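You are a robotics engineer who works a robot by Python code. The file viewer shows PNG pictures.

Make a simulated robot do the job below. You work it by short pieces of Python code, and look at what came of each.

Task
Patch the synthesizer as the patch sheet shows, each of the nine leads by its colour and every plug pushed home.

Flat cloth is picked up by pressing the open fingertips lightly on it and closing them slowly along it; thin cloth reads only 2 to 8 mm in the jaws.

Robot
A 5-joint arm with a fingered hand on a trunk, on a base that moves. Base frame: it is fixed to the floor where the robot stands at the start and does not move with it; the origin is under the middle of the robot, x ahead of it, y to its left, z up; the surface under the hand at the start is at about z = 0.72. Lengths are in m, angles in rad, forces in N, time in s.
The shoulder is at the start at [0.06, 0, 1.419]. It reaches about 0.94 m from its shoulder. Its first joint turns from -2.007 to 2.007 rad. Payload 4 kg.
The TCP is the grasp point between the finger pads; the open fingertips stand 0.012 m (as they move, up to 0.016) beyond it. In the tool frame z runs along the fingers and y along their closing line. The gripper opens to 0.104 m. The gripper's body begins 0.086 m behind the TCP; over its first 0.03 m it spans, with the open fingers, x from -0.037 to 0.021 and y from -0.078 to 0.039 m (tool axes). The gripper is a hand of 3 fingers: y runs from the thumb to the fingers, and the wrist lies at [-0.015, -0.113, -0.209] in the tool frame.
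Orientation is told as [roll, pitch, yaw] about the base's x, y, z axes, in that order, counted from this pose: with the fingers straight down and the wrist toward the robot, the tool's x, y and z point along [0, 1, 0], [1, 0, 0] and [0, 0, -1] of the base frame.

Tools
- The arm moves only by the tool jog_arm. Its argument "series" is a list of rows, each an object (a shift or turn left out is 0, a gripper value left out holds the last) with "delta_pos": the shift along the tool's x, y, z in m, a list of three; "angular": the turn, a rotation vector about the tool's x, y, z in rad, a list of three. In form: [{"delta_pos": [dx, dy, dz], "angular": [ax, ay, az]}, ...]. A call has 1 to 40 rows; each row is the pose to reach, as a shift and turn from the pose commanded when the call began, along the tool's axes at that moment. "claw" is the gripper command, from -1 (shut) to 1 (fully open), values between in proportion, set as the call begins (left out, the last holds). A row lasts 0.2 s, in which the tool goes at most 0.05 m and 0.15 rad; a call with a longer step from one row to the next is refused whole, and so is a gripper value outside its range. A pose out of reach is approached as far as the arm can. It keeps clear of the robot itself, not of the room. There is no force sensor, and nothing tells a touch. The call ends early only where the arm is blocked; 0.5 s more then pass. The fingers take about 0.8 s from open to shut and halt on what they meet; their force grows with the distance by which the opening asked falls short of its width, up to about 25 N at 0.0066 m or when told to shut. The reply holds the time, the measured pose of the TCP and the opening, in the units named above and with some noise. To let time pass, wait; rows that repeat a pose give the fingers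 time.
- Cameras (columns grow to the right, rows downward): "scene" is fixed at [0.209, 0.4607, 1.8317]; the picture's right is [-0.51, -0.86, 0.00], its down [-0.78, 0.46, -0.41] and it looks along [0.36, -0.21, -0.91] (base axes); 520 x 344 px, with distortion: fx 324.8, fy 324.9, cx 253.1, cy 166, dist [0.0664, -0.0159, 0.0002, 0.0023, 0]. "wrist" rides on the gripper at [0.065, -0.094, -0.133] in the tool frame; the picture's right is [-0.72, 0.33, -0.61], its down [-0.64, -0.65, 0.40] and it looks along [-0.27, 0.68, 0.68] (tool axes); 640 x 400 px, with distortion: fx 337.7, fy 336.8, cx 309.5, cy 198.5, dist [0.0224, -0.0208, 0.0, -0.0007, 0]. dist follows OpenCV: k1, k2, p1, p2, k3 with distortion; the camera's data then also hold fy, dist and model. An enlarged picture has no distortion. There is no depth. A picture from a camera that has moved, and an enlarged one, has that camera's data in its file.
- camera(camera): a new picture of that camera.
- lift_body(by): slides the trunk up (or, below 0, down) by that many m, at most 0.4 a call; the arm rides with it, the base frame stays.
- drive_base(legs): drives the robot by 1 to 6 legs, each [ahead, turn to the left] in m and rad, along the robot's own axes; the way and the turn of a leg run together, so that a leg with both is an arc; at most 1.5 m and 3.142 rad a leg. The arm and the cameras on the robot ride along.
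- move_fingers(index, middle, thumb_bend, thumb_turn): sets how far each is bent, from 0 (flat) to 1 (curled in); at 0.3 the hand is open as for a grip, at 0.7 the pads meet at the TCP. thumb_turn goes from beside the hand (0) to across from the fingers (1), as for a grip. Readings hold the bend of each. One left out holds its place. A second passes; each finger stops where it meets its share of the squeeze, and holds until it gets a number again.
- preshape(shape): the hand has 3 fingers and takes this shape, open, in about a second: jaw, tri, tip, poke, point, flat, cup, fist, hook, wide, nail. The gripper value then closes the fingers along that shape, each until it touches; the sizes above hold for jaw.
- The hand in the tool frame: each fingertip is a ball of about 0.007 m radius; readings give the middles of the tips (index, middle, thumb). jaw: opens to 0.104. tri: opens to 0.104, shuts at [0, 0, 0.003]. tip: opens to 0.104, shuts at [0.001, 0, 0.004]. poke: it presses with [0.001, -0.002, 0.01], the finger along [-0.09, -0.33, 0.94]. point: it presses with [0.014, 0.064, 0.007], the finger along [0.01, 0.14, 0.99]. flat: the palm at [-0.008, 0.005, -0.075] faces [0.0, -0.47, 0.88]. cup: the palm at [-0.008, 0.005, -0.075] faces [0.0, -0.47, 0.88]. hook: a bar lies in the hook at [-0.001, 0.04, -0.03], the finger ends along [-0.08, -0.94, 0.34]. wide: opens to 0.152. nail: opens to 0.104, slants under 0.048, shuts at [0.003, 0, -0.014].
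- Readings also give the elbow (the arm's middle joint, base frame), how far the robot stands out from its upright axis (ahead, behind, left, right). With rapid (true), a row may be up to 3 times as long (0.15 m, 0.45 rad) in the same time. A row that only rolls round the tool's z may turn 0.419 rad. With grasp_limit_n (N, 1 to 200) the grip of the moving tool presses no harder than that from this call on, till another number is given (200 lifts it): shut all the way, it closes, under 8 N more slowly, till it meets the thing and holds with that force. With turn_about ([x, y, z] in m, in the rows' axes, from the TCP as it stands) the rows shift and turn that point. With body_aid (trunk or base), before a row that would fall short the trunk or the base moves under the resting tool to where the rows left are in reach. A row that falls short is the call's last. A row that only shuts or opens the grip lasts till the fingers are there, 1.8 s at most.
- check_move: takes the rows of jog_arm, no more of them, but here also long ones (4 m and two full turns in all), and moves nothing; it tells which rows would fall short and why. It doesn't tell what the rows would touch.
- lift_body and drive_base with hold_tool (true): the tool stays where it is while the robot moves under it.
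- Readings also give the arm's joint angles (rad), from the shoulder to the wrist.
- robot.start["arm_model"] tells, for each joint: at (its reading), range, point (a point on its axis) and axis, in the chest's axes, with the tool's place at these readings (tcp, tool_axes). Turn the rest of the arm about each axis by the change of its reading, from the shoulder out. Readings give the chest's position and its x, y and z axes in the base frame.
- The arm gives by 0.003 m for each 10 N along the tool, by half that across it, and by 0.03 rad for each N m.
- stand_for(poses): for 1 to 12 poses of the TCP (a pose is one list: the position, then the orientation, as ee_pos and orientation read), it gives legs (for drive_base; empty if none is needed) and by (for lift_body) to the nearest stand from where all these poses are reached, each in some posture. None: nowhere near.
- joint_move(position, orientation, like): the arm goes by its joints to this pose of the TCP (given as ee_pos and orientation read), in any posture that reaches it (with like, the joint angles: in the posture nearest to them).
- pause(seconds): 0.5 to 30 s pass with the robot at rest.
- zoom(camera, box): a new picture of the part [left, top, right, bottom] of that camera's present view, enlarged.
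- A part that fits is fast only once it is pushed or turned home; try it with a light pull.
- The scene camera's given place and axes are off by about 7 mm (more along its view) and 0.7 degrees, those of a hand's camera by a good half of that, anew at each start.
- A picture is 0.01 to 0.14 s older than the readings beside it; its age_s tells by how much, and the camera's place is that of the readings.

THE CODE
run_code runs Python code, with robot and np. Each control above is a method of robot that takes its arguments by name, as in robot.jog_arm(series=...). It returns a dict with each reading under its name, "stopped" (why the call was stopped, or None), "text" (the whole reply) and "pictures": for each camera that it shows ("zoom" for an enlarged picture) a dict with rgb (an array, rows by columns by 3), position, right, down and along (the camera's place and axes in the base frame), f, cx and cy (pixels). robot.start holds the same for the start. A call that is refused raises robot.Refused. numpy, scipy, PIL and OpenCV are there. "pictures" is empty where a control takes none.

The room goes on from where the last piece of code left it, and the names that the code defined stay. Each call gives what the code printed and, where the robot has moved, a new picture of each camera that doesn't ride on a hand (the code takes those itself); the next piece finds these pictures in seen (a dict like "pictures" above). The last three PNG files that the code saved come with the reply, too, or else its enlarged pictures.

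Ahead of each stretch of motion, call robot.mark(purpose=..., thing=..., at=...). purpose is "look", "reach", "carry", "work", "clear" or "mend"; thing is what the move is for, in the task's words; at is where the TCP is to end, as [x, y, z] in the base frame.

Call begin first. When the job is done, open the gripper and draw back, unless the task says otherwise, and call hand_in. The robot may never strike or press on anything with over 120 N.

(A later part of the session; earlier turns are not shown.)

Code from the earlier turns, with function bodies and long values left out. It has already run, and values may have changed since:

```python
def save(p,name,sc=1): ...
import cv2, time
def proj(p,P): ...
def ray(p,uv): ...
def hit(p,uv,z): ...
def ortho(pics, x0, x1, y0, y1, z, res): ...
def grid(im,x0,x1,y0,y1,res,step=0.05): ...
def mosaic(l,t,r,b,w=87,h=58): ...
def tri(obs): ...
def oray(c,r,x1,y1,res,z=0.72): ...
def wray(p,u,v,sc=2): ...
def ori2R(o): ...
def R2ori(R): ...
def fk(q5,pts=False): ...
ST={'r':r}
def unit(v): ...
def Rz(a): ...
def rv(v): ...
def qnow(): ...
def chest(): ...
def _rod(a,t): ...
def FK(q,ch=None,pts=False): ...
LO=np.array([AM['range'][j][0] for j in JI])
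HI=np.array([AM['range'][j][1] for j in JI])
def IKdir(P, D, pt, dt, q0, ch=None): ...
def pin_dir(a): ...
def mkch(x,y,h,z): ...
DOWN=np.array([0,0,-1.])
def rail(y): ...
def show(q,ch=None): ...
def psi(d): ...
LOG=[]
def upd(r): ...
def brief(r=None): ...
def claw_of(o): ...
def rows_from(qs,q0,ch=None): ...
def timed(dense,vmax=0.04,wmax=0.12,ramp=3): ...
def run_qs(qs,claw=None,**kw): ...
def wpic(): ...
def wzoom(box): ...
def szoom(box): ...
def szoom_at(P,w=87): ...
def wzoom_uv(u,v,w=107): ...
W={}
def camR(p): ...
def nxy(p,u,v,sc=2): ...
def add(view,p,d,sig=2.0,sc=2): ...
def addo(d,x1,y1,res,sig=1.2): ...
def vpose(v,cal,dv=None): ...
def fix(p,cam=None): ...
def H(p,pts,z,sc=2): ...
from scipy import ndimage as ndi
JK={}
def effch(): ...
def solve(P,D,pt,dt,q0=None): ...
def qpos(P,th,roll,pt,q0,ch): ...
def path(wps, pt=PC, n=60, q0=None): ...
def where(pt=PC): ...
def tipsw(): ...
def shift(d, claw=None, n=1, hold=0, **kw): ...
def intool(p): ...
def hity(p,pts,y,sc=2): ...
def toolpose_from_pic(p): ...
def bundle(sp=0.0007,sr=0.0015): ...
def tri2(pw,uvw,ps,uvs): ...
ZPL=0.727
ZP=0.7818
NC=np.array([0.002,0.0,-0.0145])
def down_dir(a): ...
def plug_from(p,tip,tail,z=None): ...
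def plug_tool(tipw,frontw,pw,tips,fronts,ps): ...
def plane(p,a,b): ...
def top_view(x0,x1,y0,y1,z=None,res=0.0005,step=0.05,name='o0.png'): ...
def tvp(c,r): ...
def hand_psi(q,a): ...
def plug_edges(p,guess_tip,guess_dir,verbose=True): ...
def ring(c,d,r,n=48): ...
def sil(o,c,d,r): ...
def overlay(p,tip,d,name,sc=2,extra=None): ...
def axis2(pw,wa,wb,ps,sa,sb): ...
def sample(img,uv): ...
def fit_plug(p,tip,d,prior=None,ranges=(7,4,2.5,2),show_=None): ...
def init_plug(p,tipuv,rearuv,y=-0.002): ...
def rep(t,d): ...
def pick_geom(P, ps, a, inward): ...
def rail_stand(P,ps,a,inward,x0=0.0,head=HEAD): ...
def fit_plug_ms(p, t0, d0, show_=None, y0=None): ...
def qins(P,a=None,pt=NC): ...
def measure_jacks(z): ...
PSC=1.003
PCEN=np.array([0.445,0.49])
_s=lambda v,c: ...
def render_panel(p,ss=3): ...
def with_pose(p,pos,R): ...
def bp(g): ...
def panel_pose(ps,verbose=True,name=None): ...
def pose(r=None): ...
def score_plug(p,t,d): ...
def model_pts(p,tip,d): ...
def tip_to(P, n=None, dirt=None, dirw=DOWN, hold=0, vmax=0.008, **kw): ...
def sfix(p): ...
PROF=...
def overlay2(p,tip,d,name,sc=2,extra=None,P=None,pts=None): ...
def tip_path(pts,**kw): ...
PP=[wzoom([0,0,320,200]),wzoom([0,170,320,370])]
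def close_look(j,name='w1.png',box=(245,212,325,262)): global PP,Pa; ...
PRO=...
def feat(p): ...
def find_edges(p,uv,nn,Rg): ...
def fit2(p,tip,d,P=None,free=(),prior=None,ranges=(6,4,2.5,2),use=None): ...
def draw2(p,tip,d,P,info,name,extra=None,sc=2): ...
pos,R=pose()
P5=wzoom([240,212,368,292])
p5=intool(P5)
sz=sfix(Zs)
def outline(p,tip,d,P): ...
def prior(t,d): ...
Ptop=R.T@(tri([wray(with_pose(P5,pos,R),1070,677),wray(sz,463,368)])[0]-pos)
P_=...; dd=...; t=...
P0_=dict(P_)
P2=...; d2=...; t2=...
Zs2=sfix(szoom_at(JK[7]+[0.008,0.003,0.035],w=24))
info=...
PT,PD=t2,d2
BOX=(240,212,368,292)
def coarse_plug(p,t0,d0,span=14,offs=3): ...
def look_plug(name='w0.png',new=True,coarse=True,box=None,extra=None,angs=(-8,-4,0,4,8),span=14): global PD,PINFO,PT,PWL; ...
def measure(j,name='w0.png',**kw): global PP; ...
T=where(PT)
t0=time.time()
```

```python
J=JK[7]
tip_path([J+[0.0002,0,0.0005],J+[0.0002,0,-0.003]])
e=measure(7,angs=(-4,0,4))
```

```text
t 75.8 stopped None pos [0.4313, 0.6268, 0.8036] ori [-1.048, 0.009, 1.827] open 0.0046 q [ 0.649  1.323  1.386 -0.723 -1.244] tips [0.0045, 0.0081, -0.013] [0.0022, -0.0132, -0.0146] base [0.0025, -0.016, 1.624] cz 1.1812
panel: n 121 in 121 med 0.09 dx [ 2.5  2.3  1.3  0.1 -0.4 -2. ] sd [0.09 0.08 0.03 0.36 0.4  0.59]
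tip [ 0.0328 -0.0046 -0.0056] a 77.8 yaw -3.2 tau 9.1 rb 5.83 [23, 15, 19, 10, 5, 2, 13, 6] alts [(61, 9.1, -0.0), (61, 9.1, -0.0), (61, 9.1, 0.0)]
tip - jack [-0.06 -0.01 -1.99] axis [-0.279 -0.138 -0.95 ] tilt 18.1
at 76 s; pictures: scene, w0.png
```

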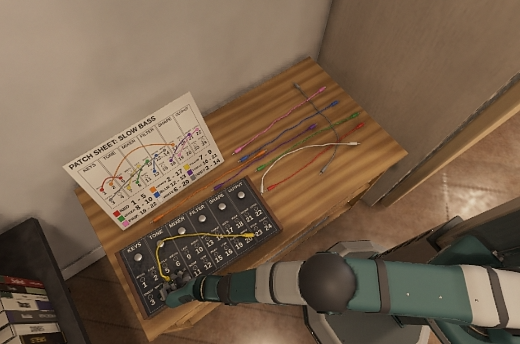

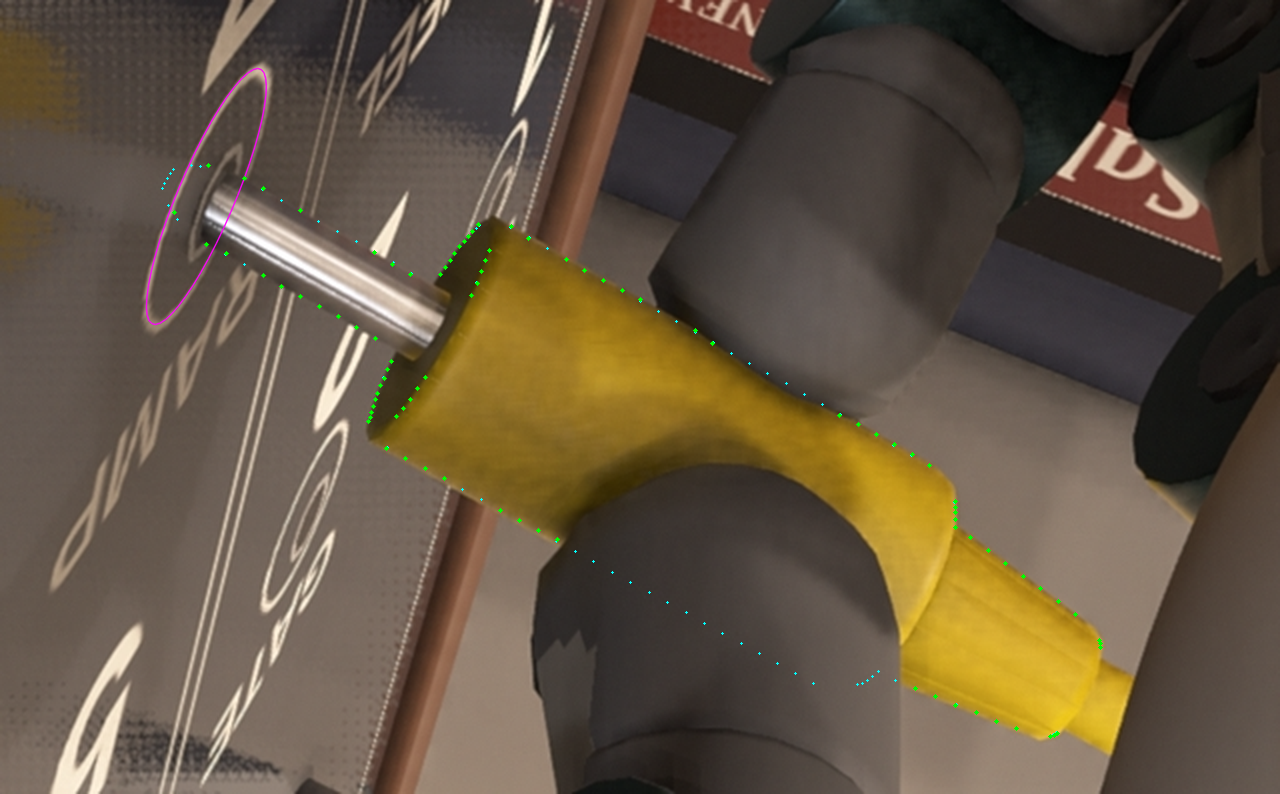

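```python
def pt_path(pt,pts,**kw):
    q0=qnow(); ch=effch(); qs=[]
    for P in pts:
        q,e=qpos(np.array(P),q0[1:4].sum(),q0[4],pt,q0,ch); assert e<1e-3; qs.append(q)
    return run_qs(np.array(qs),**kw)
GP=PT-0.031*PD; G0=where(GP); print(np.round((G0-J)*1e3,1))
G1=J+[0,0,0.031-0.0055]
pt_path(GP,[G0+(G1-G0)*s for s in (0.3,0.65,1.0)])
pos,R=pose(); PD=R.T@DOWN; PT=GP+0.031*PD
e=measure(7,span=20)
```

```text
[ 8.6  4.3 27.5]
t 76.6 stopped None pos [0.422, 0.6242, 0.8032] ori [-1.049, 0.005, 1.834] open 0.0044 q [ 0.642  1.316  1.415 -0.747 -1.241] tips [0.0045, 0.0081, -0.013] [0.0022, -0.0132, -0.0146] base [0.0025, -0.0159, 1.624] cz 1.1811
panel: n 95 in 95 med 0.07 dx [ 3.3  2.1  1.2 -1.  -0.1 -1.2] sd [0.13 0.11 0.03 0.42 0.46 0.72]
tip [ 0.029  -0.0041  0.0026] a 61.9 yaw -2.9 tau -4.3 rb 5.82 [17, 16, 20, 0, 8, 0, 14, 3] alts [(52, -4.1, 0.0), (52, -3.9, 0.0), (52, -4.0, 0.0), (52, -3.9, -0.0), (52, -4.2, 0.1)]
tip - jack [ 0.24  0.15 -4.05] axis [-0.017 -0.062 -0.998] tilt 3.7
at 77 s; pictures: scene, w0.png
```

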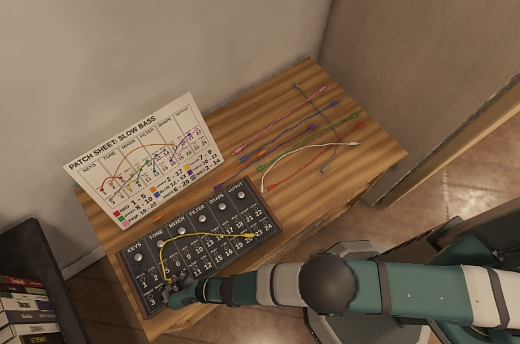

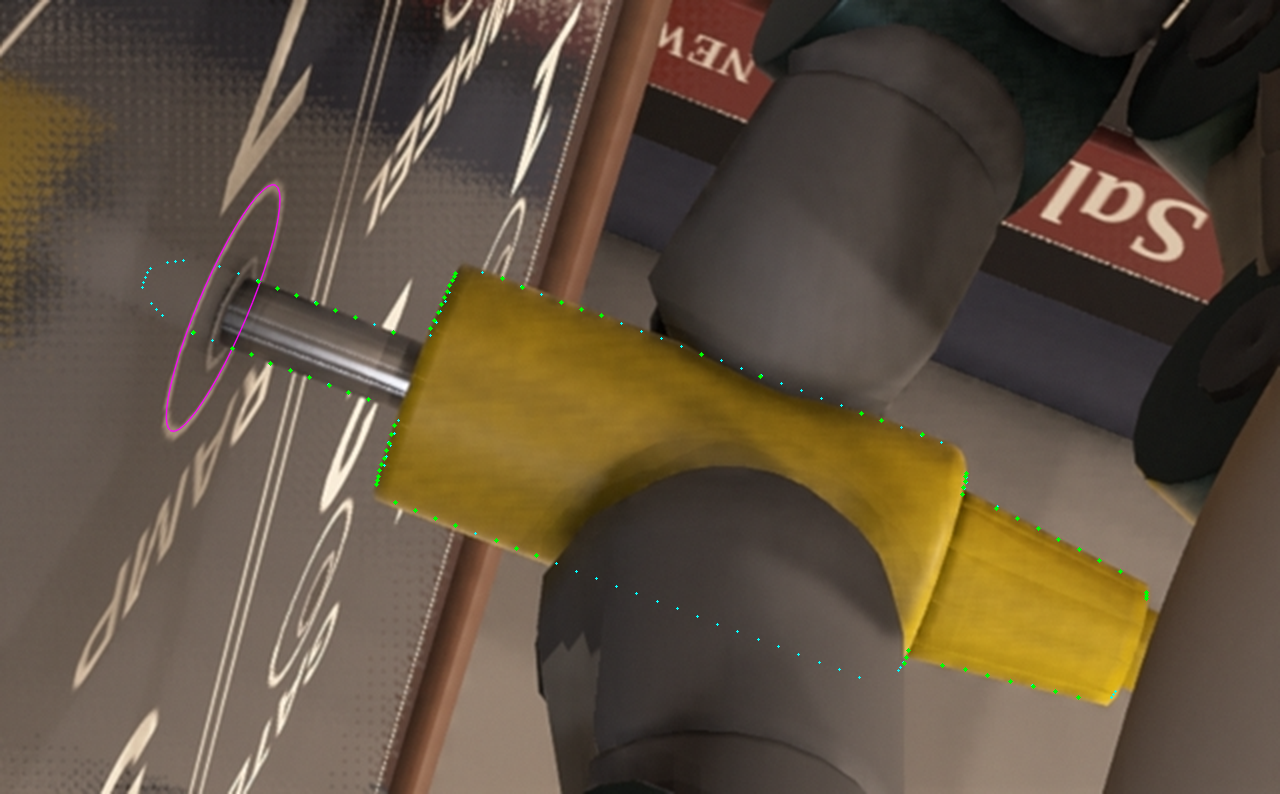

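```python
GP=PT-0.031*PD; G0=where(GP); print(np.round((G0-J)*1e3,1))
G1=J+[0,0,0.031-0.014-0.002]
pt_path(GP,[np.r_[J[:2],G0[2]-0.003],np.r_[J[:2],G0[2]-0.0075],G1])
pos,R=pose(); PD=R.T@DOWN; PT=GP+0.031*PD
try: e=measure(7)
except Exception as ex: print(ex); look_plug()
save(wpic(),'w1.png',2)
```

```text
[ 0.8  2.1 26.9]
t 77.6 stopped None pos [0.4213, 0.6221, 0.7932] ori [-1.049, 0.003, 1.835] open 0.0046 q [ 0.642  1.339  1.403 -0.759 -1.241] tips [0.0045, 0.0081, -0.013] [0.0027, -0.0133, -0.0154] base [0.0025, -0.0159, 1.624] cz 1.1812
panel: n 37 in 37 med 0.06 dx [ 3.6  1.5  2.3 -1.2 -1.2 -0.9] sd [0.37 0.3  0.07 0.94 0.92 1.71]
tip [ 0.0251 -0.0031  0.0015] a 60.2 yaw -0.8 tau -5.3 rb 5.86 [22, 13, 20, 0, 10, 0, 10, 0] alts [(54, -5.4, 0.1), (53, -5.5, 0.1), (53, -5.4, 0.1), (53, -5.4, 0.1), (53, -5.5, 0.1)]
tip - jack [-0.25 -0.36 -9.1 ] axis [ 0.002 -0.017 -1.   ] tilt 1.0
at 78 s; pictures: scene, w0.png, w1.png
```

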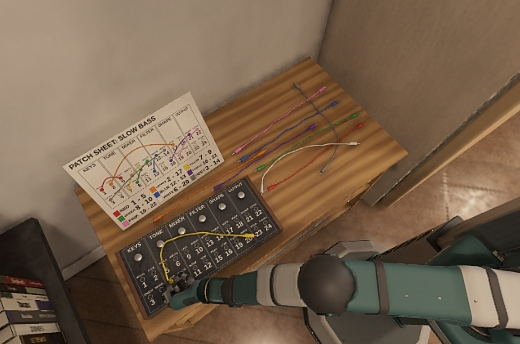

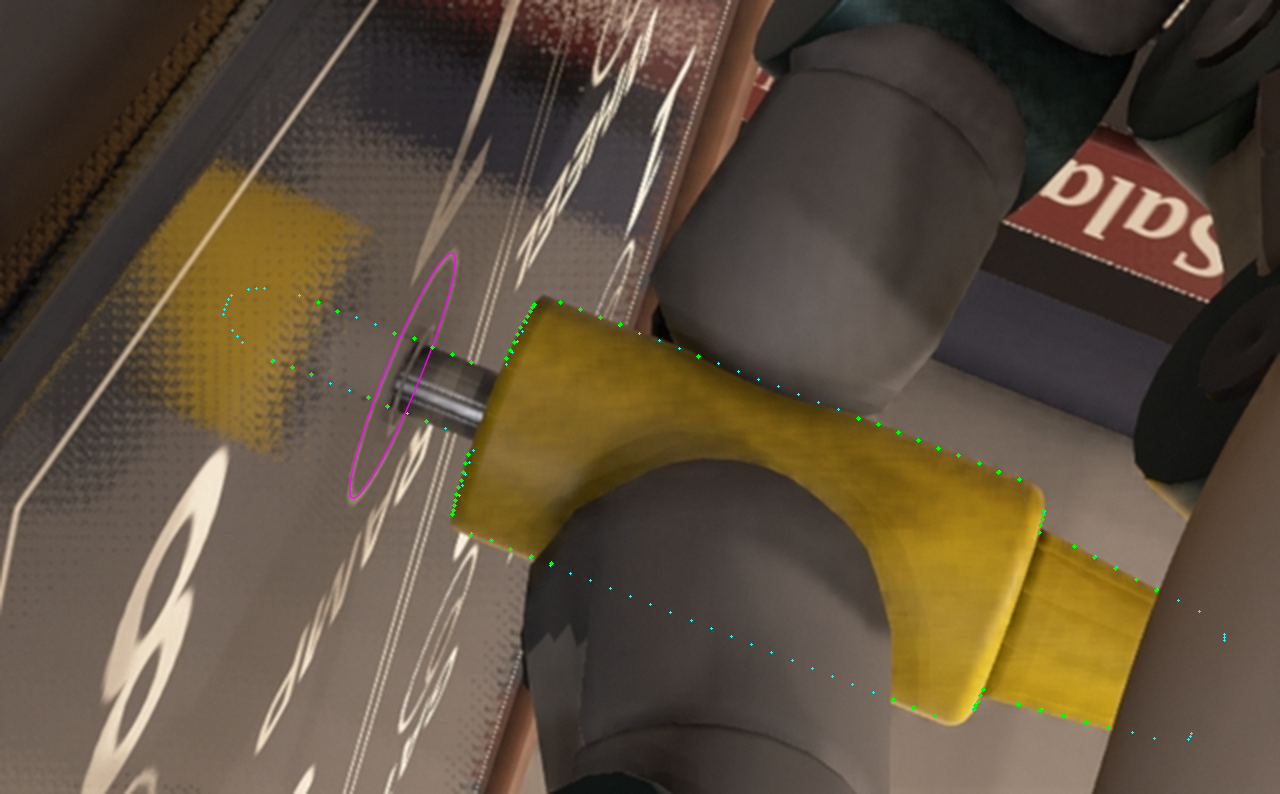

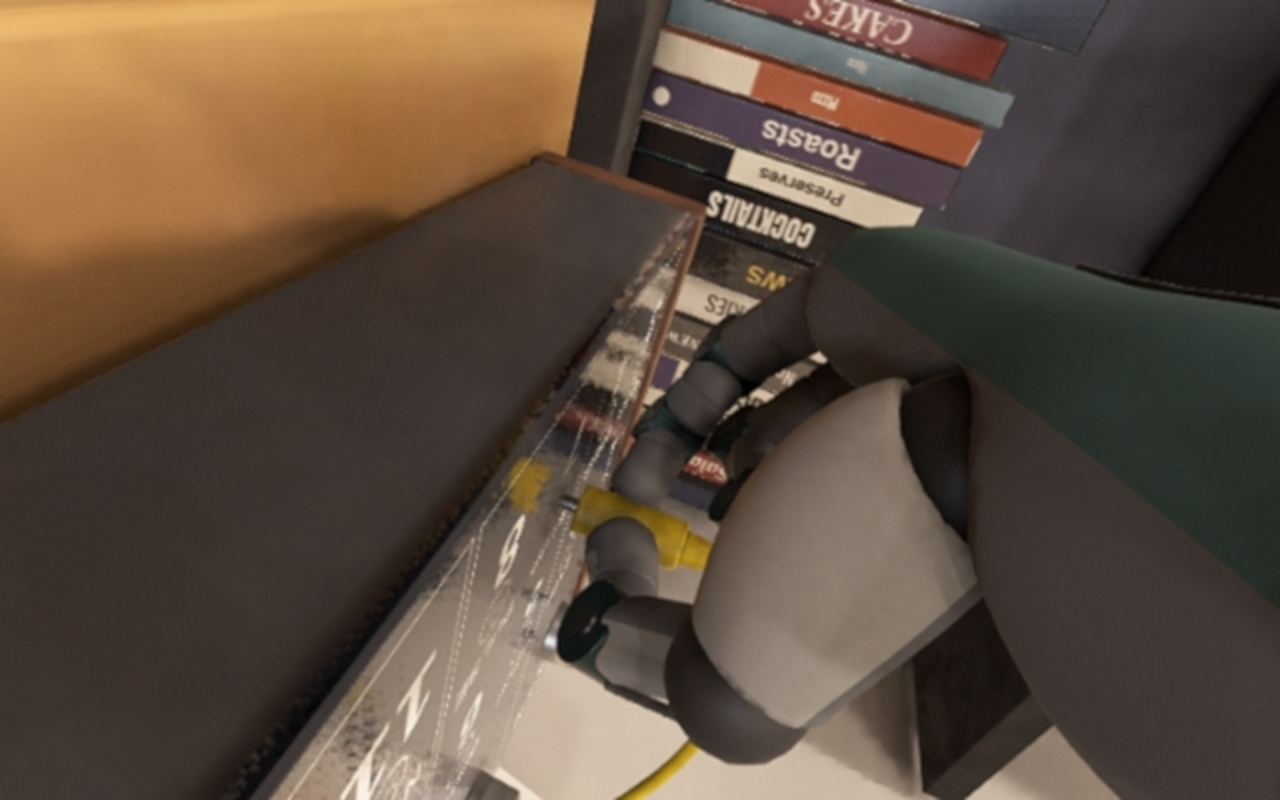

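```python
upd(robot.jog_arm(series=[{}],claw=-1,grasp_limit_n=25)); brief()
look_plug(name='w1.png',angs=(0,))
G0=where(GP)
pt_path(GP,[G0+[0,0,-0.002],G0+[0,0,-0.004],G0+[0,0,-0.006]])
look_plug(angs=(0,))
save(wzoom([240,212,368,292]),'w2.png',2)
```

```text
t 78.2 stopped None pos [0.4198, 0.6223, 0.7937] ori [-1.049, 0.005, 1.835] open 0.0042 q [ 0.642  1.339  1.403 -0.759 -1.241] tips [0.0044, 0.0077, -0.0127] [0.0024, -0.0129, -0.0147] base [0.0025, -0.016, 1.624] cz 1.1811
tip [ 0.0245 -0.0027  0.0015] a 60.5 yaw 0.4 tau -5.5 rb 5.87 [22, 12, 20, 0, 10, 0, 7, 0] alts [(54, -5.6, 0.0)]
t 79.0 stopped None pos [0.4205, 0.6209, 0.7889] ori [-1.049, 0.003, 1.835] open 0.0038 q [ 0.642  1.354  1.391 -0.761 -1.241] tips [0.0029, 0.0086, -0.0127] [0.0024, -0.0129, -0.0147] base [0.0025, -0.0159, 1.624] cz 1.1811
tip [ 0.0251 -0.0032  0.0003] a 61.7 yaw 0.6 tau -4.6 rb 5.82 [23, 4, 10, 0, 10, 6, 9, 0] alts [(42, -4.6, -0.1)]
at 79 s; pictures: scene, w1.png, w0.png, w2.png
```

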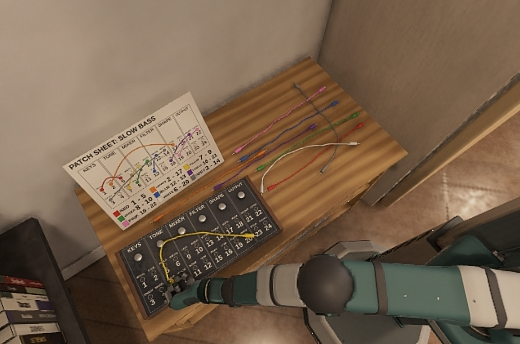

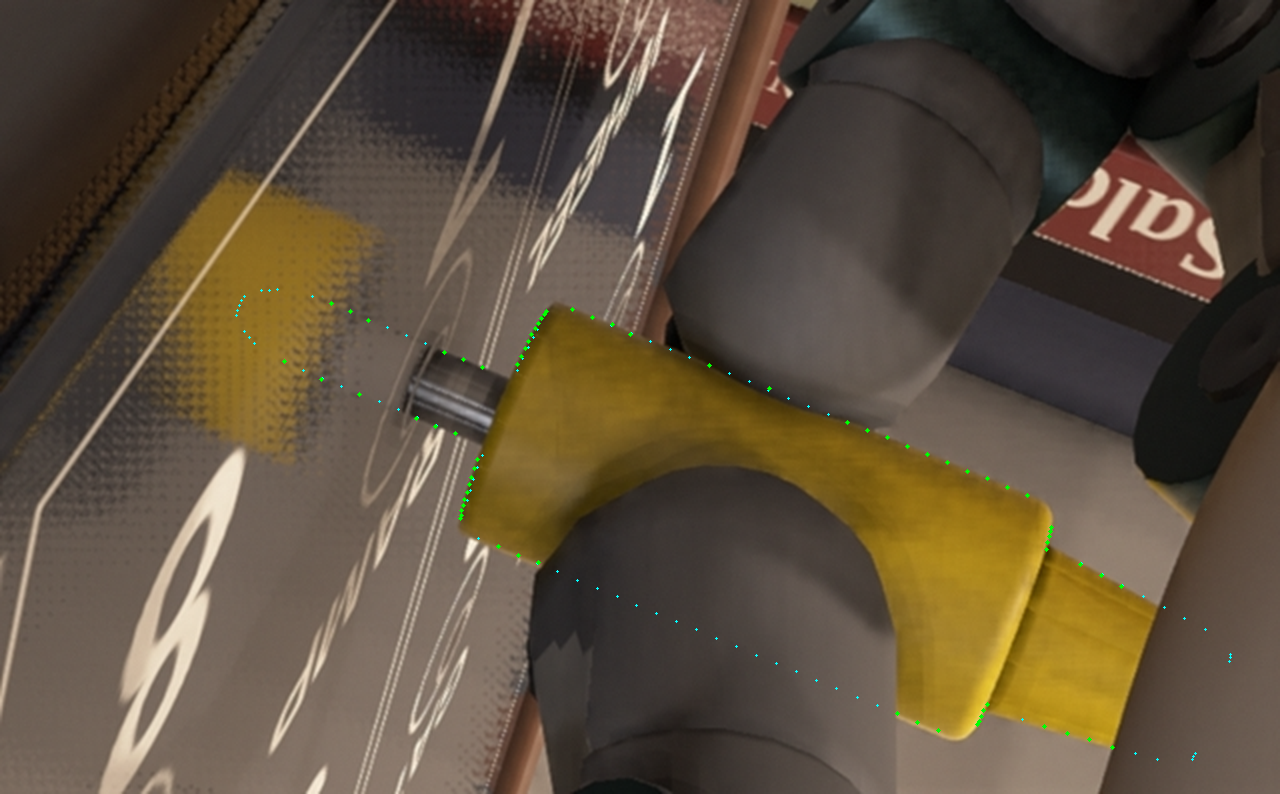

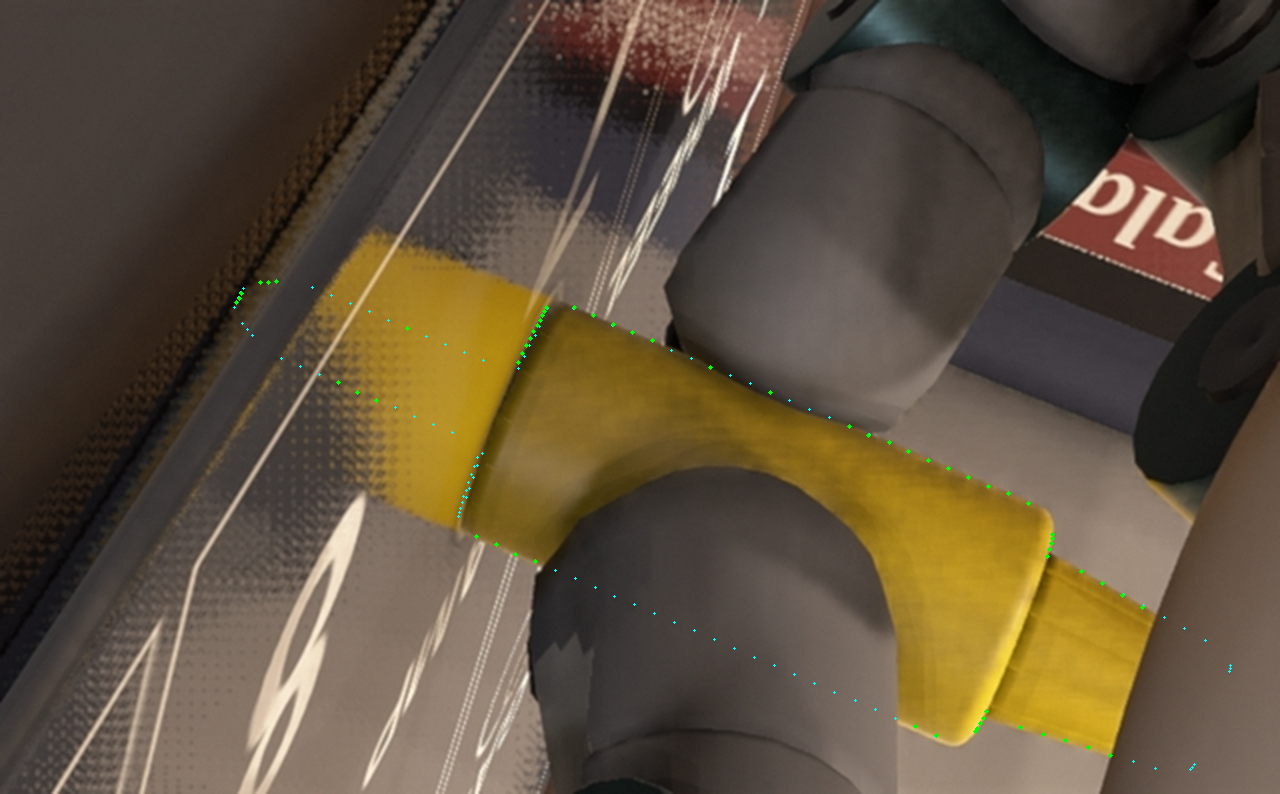

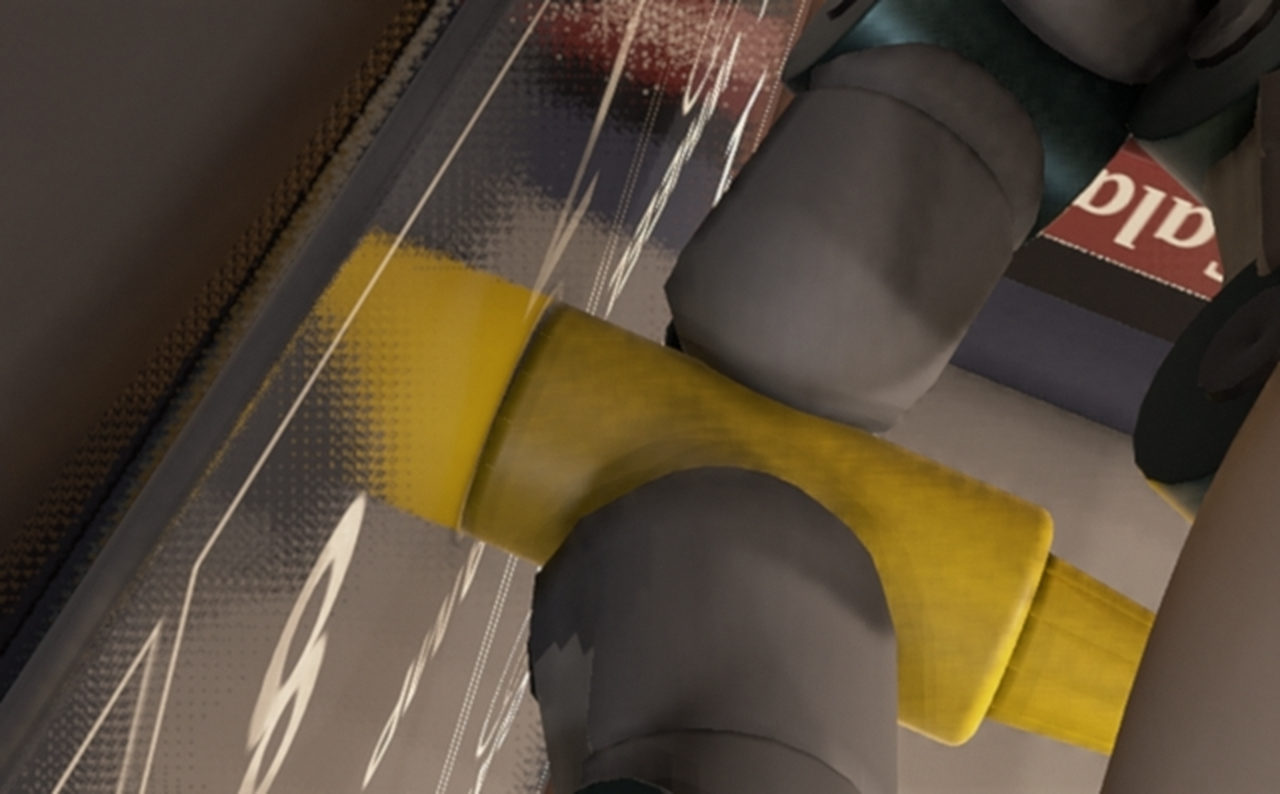

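```python
print(PRO)
s=robot.camera(camera='scene')['pictures']['scene']; save(s,'s0.png',2)
w=wpic(); save(w,'w0.png',2)
top_view(0.33,0.70,0.15,0.75,z=0.788,res=0.0006)
```

```text
{'rb': 0.00587, 'rp': 0.0016992854725257796, 'lp': 0.014, 'rf': 0.0056, 'le': 0.04, 'rr': 0.0051, 'r0': 0.0007527650166393936, 'sl': 0.5, 'r1': 0.0038298992662389162, 'r2': 0.00308875432052454, 'lr': 0.04984571919235388, 'r3': 0.0028, 'ln': 0.014123022984716883}
at 79 s; pictures: s0.png, w0.png, o0.png
```

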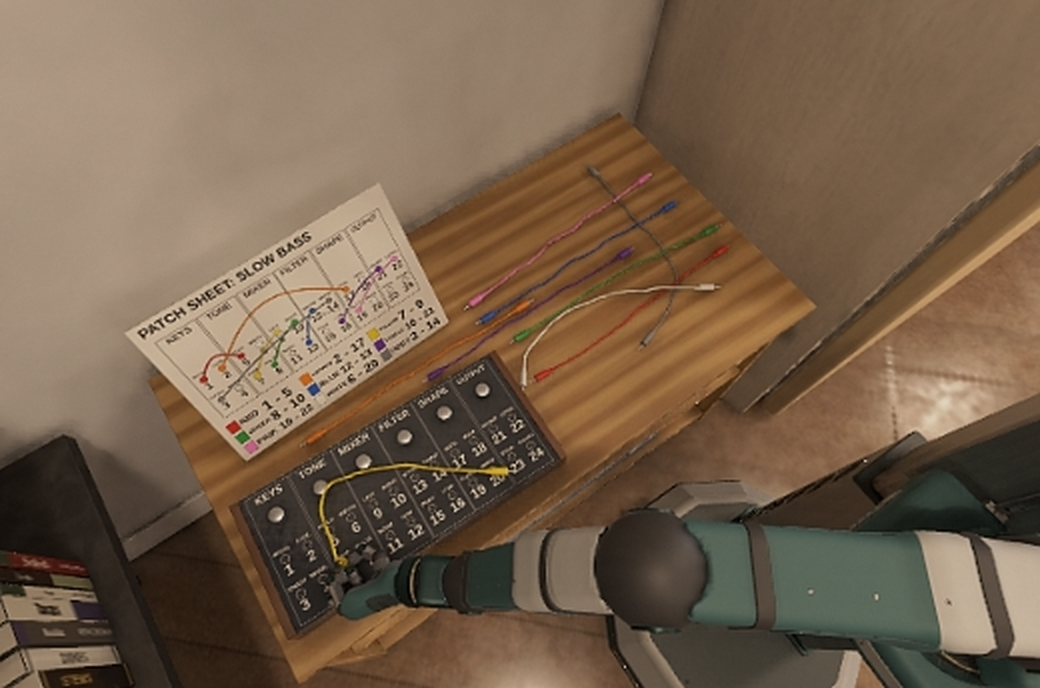

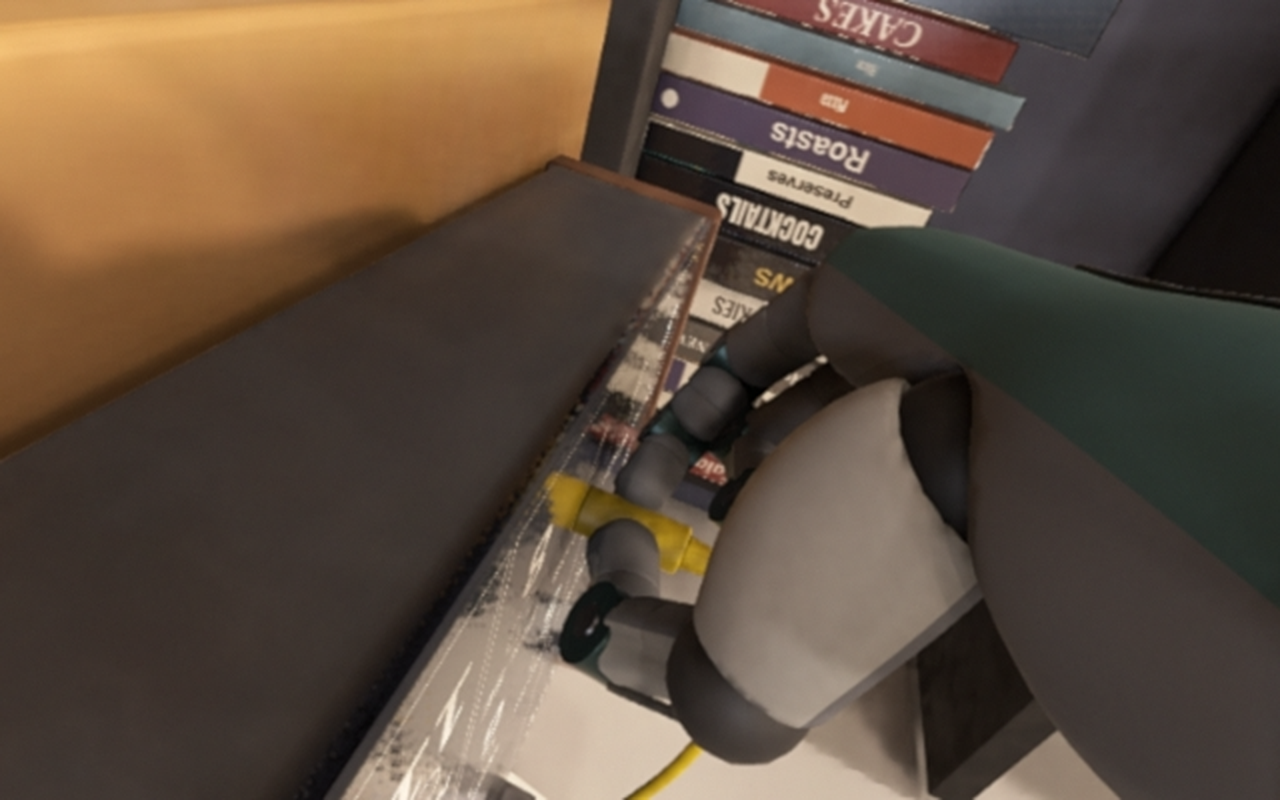

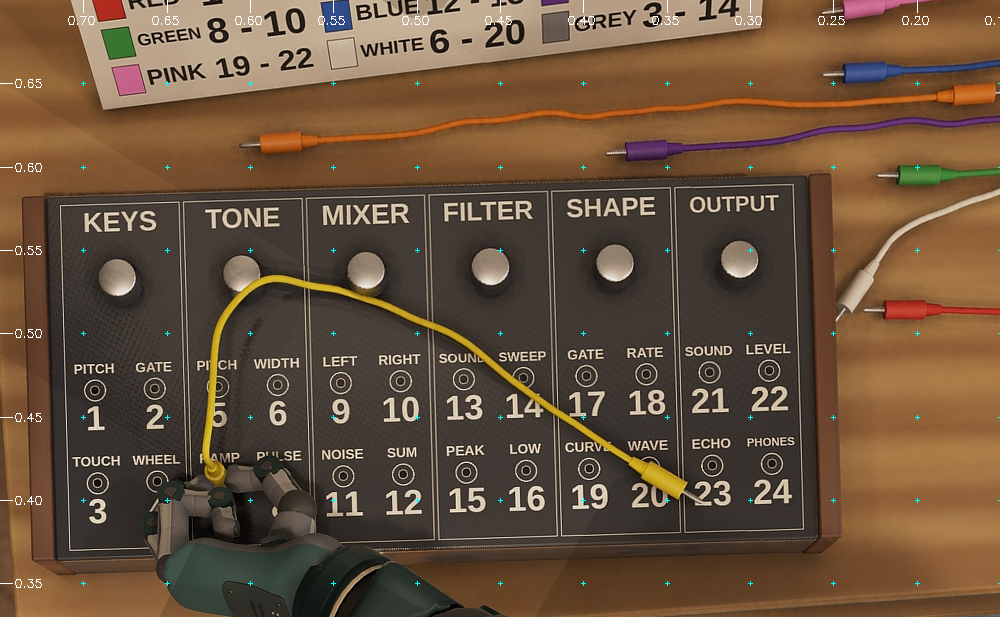

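```python
pos,R=pose()
zs=szoom_at(pos+R@np.array([0,-0.005,-0.05]),w=80); save(zs,'s0.png',2)
zw=wzoom([260,130,500,280]); save(zw,'w0.png',2)
zw2=wzoom([260,230,500,380]); save(zw2,'w1.png',2)
print(pos,R, ST.get('vis'), len(LOG))
```

```text
[0.4205 0.6209 0.7889] [[-0.48046363 -0.26113948  0.83723406]
 [-0.13267301  0.96529642  0.22494599]
 [-0.86692132 -0.003      -0.49843598]] (array([0.42343737, 0.62404603, 0.7951919 ]), array([[-0.48071924, -0.26013507,  0.8374    ],
       [-0.13236605,  0.965567  ,  0.22396338],
       [-0.86682653, -0.00317982, -0.49859969]]), 45) 47
at 79 s; pictures: s0.png, w0.png, w1.png
```

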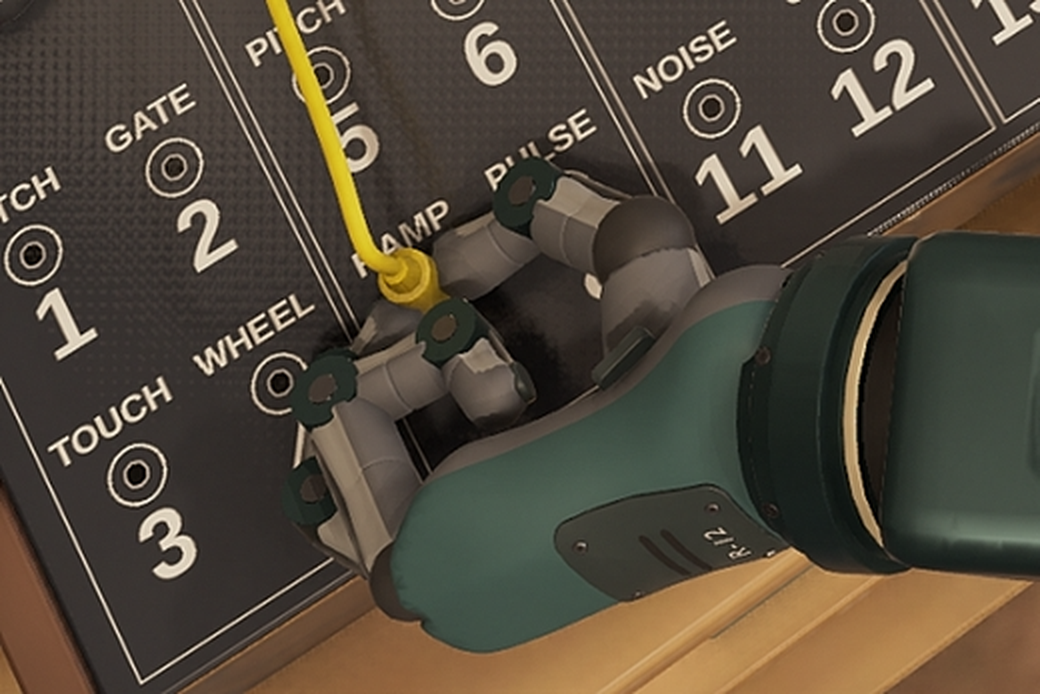

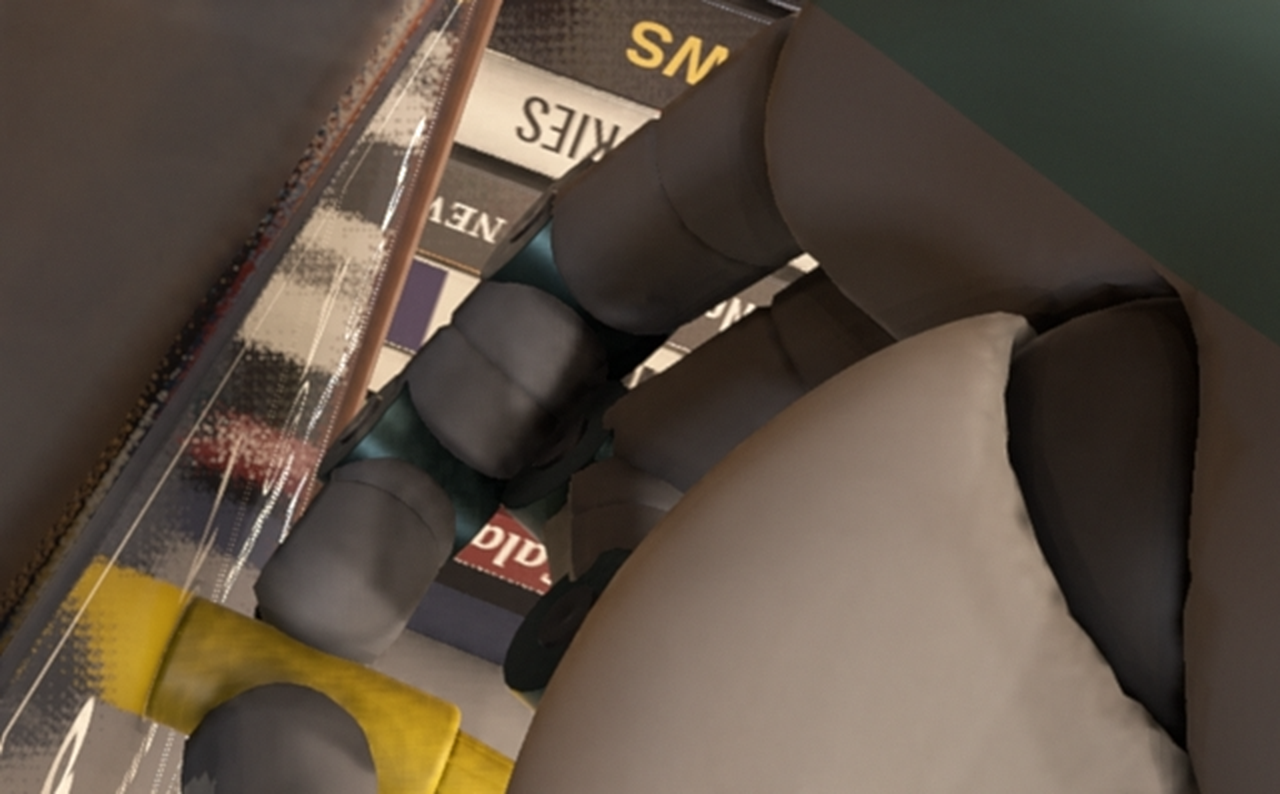

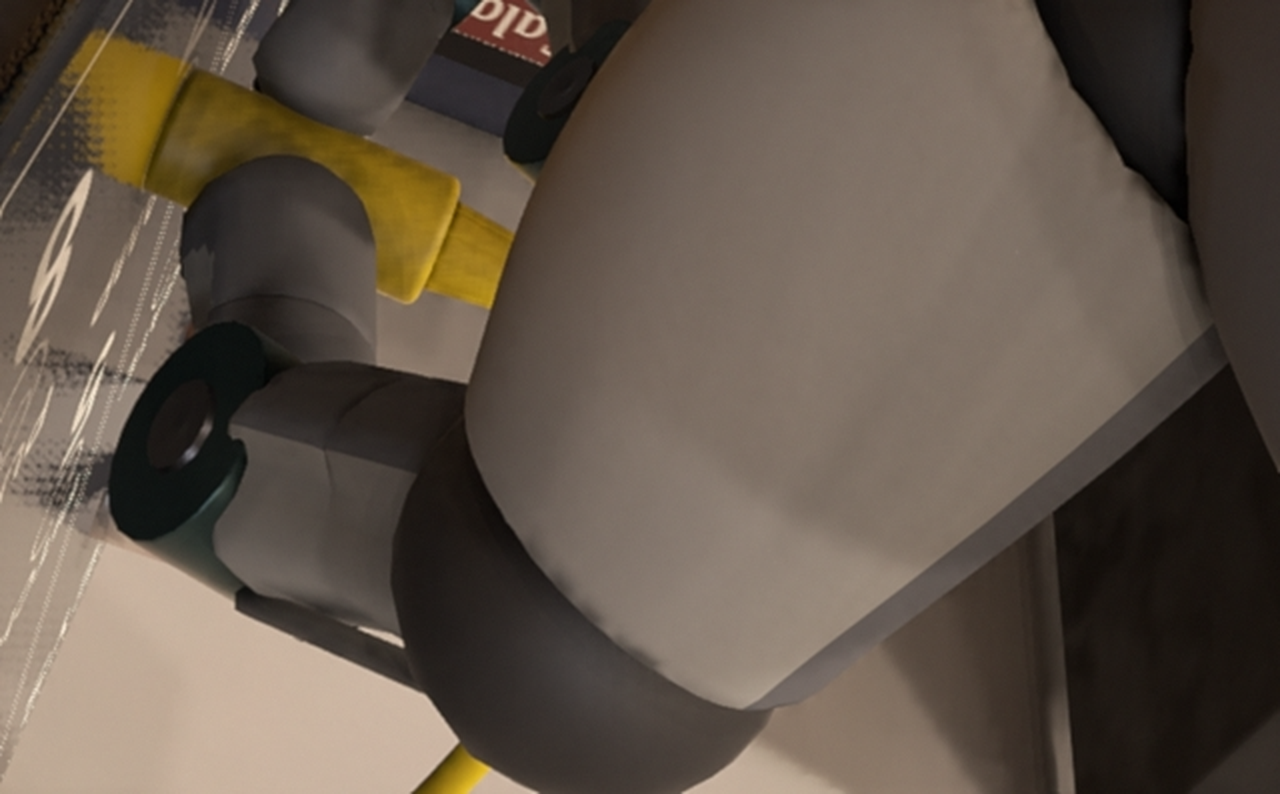

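```python
pos,R=pose(); pos=pos+np.array([0.0029,0.003,0.0012])
def s_tool(u,v,x):
    o,d=wray(sfix(zs),u,v); o=R.T@(o-pos); d=R.T@d; return o+d*(x-o[0])/d[0]
def w_tool(p,u,v,x):
    o,d=wray(intool(p),u,v); return o+d*(x-o[0])/d[0]
for n,u,v,x in [('thumb IP',522,190,-0.006),('thumb MCP',643,245,0.001),('mid DIP',445,328,-0.017),('mid PIP',318,386,-0.018),('idx PIP',313,491,-0.001),('mid MCP',405,585,-0.013),('mid tip',495,395,-0.009),('thumb tip',462,262,0.002),('plug top',403,275,-0.012)]:
    print(n,np.round(s_tool(u,v,x),4))
for n,p,u,v,x in [('idx DIP',zw,357,425,0.0105),('idx PIP',zw,530,230,0.012),('thumb IP',zw2,180,425,0.010),('thumb MCP',zw2,590,590,0.002),('idx tip',zw,335,590,0.003),('thumb tip',zw2,280,250,0.0024),('idx prox',zw,730,170,0.006),('thumb meta',zw2,850,330,0.003)]:
    print(n,np.round(w_tool(p,u,v,x),4))
```

```text
thumb IP [-0.006  -0.0335 -0.0212]
thumb MCP [ 0.001  -0.0452 -0.0526]
mid DIP [-0.017  -0.0042 -0.0445]
mid PIP [-0.018   0.0236 -0.0309]
idx PIP [-0.001   0.0399 -0.0364]
mid MCP [-0.013   0.0333 -0.0845]
mid tip [-0.009  -0.003  -0.0615]
thumb tip [ 0.002  -0.013  -0.0165]
plug top [-0.012  -0.0033 -0.0196]
idx DIP [ 0.0105  0.0225 -0.0182]
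idx PIP [ 0.012   0.0366 -0.0384]
thumb IP [ 0.01   -0.0359 -0.0248]
thumb MCP [ 0.002  -0.0483 -0.0602]
idx tip [ 0.003   0.0098 -0.0126]
thumb tip [ 0.0024 -0.0123 -0.0151]
idx prox [ 0.006   0.038  -0.0568]
thumb meta [ 0.003  -0.0366 -0.0762]
at 79 s; pictures: none, as the robot has not moved
```

```python
def hand_spheres(op=0.0):
    # op: extra opening per side (m)
    e=op*1e3
    ch=[[(3,9+e,-13,7),(4,24+e,-18,6.7),(6,38+0.6*e,-37,7.8),(6,34,-78,9.5)],
        [(2.4,-13-e,-15,7),(2,-35-e,-23,8.2),(2,-47-0.6*e,-56,11),(2,-25,-95,15)],
        [(-9,-2,-58,7),(-10,-4,-44,7),(-11,23,-31,7.5),(-12,33,-80,9.5)],
        [(0,25,-92,16),(0,-25,-108,20),(-8,-60,-130,30),(-15,-113,-209,40)]]
    S=[]
    for c in ch:
        c=np.array(c,float)
        for a,b in zip(c[:-1],c[1:]):
            n=max(2,int(np.linalg.norm((b-a)[:3])/3)); S+=[a+(b-a)*t for t in np.linspace(0,1,n)]
    S.append([65,-94,-133,16]); S.append([45,-98,-145,16])
    return np.array(S)*1e-3
def R_ins(cl,a):
    y=psi(cl); f=psi(cl-90); ar=np.radians(a); z=np.sin(ar)*f+np.cos(ar)*DOWN; return np.stack([np.cross(y,z),y,z],1)
PCN=np.array([0.002,-0.002,-0.0145])
def clear(pos,R,occ,op=0.0,det=False):
    S=hand_spheres(op); C=pos+S[:,:3]@R.T; r=S[:,3]; out={}
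    for j in occ:
        dxy=np.linalg.norm(C[:,:2]-JK[j][:2],axis=1); h=C[:,2]-ZP
        d1=np.hypot(np.maximum(dxy-0.00585,0),np.maximum(h-0.026,0)); d2=np.hypot(np.maximum(dxy-0.0036,0),np.maximum(h-0.036,0))
        out[j]=(np.minimum(d1,d2)-r).min()
    dx=np.maximum(np.maximum(0.372-C[:,0],C[:,0]-0.6),0); dy=np.maximum(np.maximum(0.25-C[:,1],C[:,1]-0.735),0)
    out['panel']=(np.sqrt(dx**2+dy**2+np.maximum(C[:,2]-ZP,0)**2)-r).min()
    return out if det else min(out.values())
def ins_clear(j,cl,a,occ,op=0.004,h=0.016,det=False):
    R=R_ins(cl,a); return clear(JK[j]+[0,0,h]-R@PCN,R,occ,op,det)
cls=np.arange(20,161,10)
print('cl   ',cls)
for lab,j,occ in [('left nb',10,[9]),('right nb',10,[13]),('both',10,[9,13]),('front',10,[12]),('frontL',10,[11]),('frontR',10,[15]),('none',10,[]),('F none',12,[])]:
    for a in (40,50,60):
        print('%-8s a%d'%(lab,a),np.round([ins_clear(j,c,a,occ)*1e3 for c in cls]).astype(int))
```

```text
cl    [ 20  30  40  50  60  70  80  90 100 110 120 130 140 150 160]
left nb  a40 [ 7  7  7  2 -4 -7 -7 -6 -2  3  7  7  7  7  7]
left nb  a50 [ 7  7  6  1 -4 -7 -7 -6 -2  3  7  7  7  7  7]
left nb  a60 [ 7  6  1 -2 -5 -7 -7 -6 -2  3  5  5  5  5  5]
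right nb a40 [ 7  7  7  7  7  5 -1 -7 -8 -9 -4  1  7  7  7]
right nb a50 [ 7  7  7  7  7  6  0 -6 -8 -9 -6 -1  5  7  7]
right nb a60 [ 7  7  7  7  7  6  1 -6 -8 -9 -8 -3  3  5  5]
both     a40 [ 7  7  7  2 -4 -7 -7 -7 -8 -9 -4  1  7  7  7]
both     a50 [ 7  7  6  1 -4 -7 -7 -6 -8 -9 -6 -1  5  7  7]
both     a60 [ 7  6  1 -2 -5 -7 -7 -6 -8 -9 -8 -3  3  5  5]
front    a40 [-3 -4  1  7  7  7  7  7  7  7  7  6  1 -3 -1]
front    a50 [-3 -8 -6  0  5  7  7  7  7  7  5 -1 -6 -5 -4]
front    a60 [ -3  -9 -11  -7  -3   2   7   7   7   5  -1  -8  -9  -7  -4]
frontL   a40 [7 7 7 7 7 7 7 7 7 7 7 7 7 7 7]
frontL   a50 [4 7 7 7 7 7 7 6 3 3 6 7 7 7 7]
frontL   a60 [-5 -2  2  7  6  5  3 -3 -5  1  4  5  5  5  5]
frontR   a40 [7 7 7 7 5 5 7 7 7 7 7 7 7 7 7]
frontR   a50 [ 7  7  7  7  2 -1  2  6  7  7  7  7  7  7  5]
frontR   a60 [ 7  7  7  7  2 -6 -6 -4 -1  3  5  5  5  1 -4]
none     a40 [7 7 7 7 7 7 7 7 7 7 7 7 7 7 7]
none     a50 [7 7 7 7 7 7 7 7 7 7 7 7 7 7 7]
none     a60 [7 7 7 7 7 7 7 7 7 5 5 5 5 5 5]
F none   a40 [7 7 7 7 7 7 7 7 7 7 7 7 7 7 7]
F none   a50 [7 7 7 7 7 7 7 7 7 7 7 7 7 7 7]
F none   a60 [7 7 7 7 7 7 7 7 7 7 7 5 5 5 5]
at 79 s; pictures: none, as the robot has not moved
```

```python
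print(LO,HI,PSC,PCEN)
z=szoom_at([0.412,0.355,0.788],w=60); save(z,'s0.png',2)
```

```text
[-1.95477 -0.31416  0.03491 -2.00713 -3.00197] [1.95477 2.70526 2.56563 2.00713 3.00197] 1.003 [0.445 0.49 ]
at 79 s; pictures: s0.png
```

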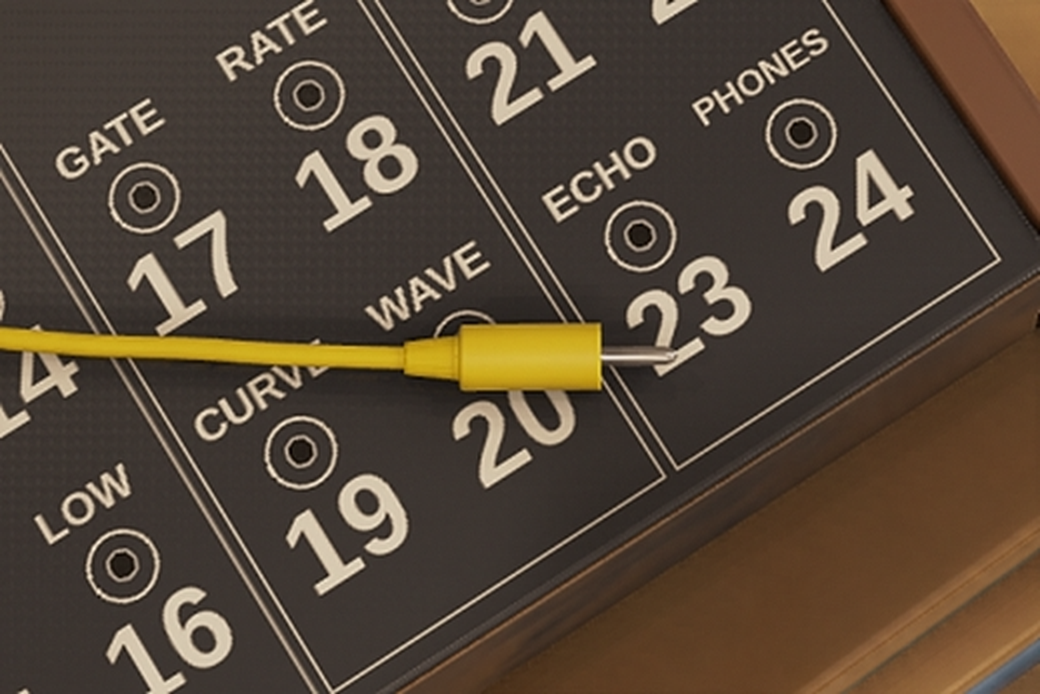

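```python
def splug(p,tip,rear,z):
    P=hit(sfix(p),(np.array([tip,rear],float)+.5)/2-.5,z); d=unit(P[0]-P[1]); ps=np.degrees(np.arctan2(d[1],d[0]))
    print('tip',np.round(P[0],4),'psi %.1f len %.4f'%(ps,np.linalg.norm(P[0]-P[1]))); return P[0],ps
ZPP=ZP+0.00587
YT,YPS=splug(z,(679,356),(460,357),ZPP)
YG=YT-0.031*psi(YPS)
print(rail_stand(YG,YPS,51,True,x0=0.0017,head=1.622))
before=wzoom(BOX)
robot.mark(purpose='work',thing='yellow plug in jack 7 (light pull)',at=[0.4205,0.621,0.793])
p0=where(NC)
pt_path(NC,[p0,p0+[0,0,0.002],p0+[0,0,0.0045],p0+[0,0,0.0055]],grasp_limit_n=2)
after=wzoom(BOX)
save(np.vstack([before['rgb'],after['rgb']]),'w0.png',1.4)
```

```text
tip [0.3983 0.3288 0.7877] psi -120.7 len 0.0402
(array([-0.01154964,  0.25853735]), np.float64(0.6033695323180975), np.float64(0.1592306375008401), array([0.58111612, 0.41412816, 0.92821894]))
t 80.2 stopped None pos [0.4218, 0.6202, 0.7874] ori [-1.046, 0.005, 1.832] open 0.0044 q [ 0.644  1.347  1.401 -0.763 -1.241] tips [0.0038, 0.0088, -0.0133] [0.0042, -0.0117, -0.0157] base [0.0025, -0.0159, 1.624] cz 1.1812
at 80 s; pictures: scene, w0.png
```

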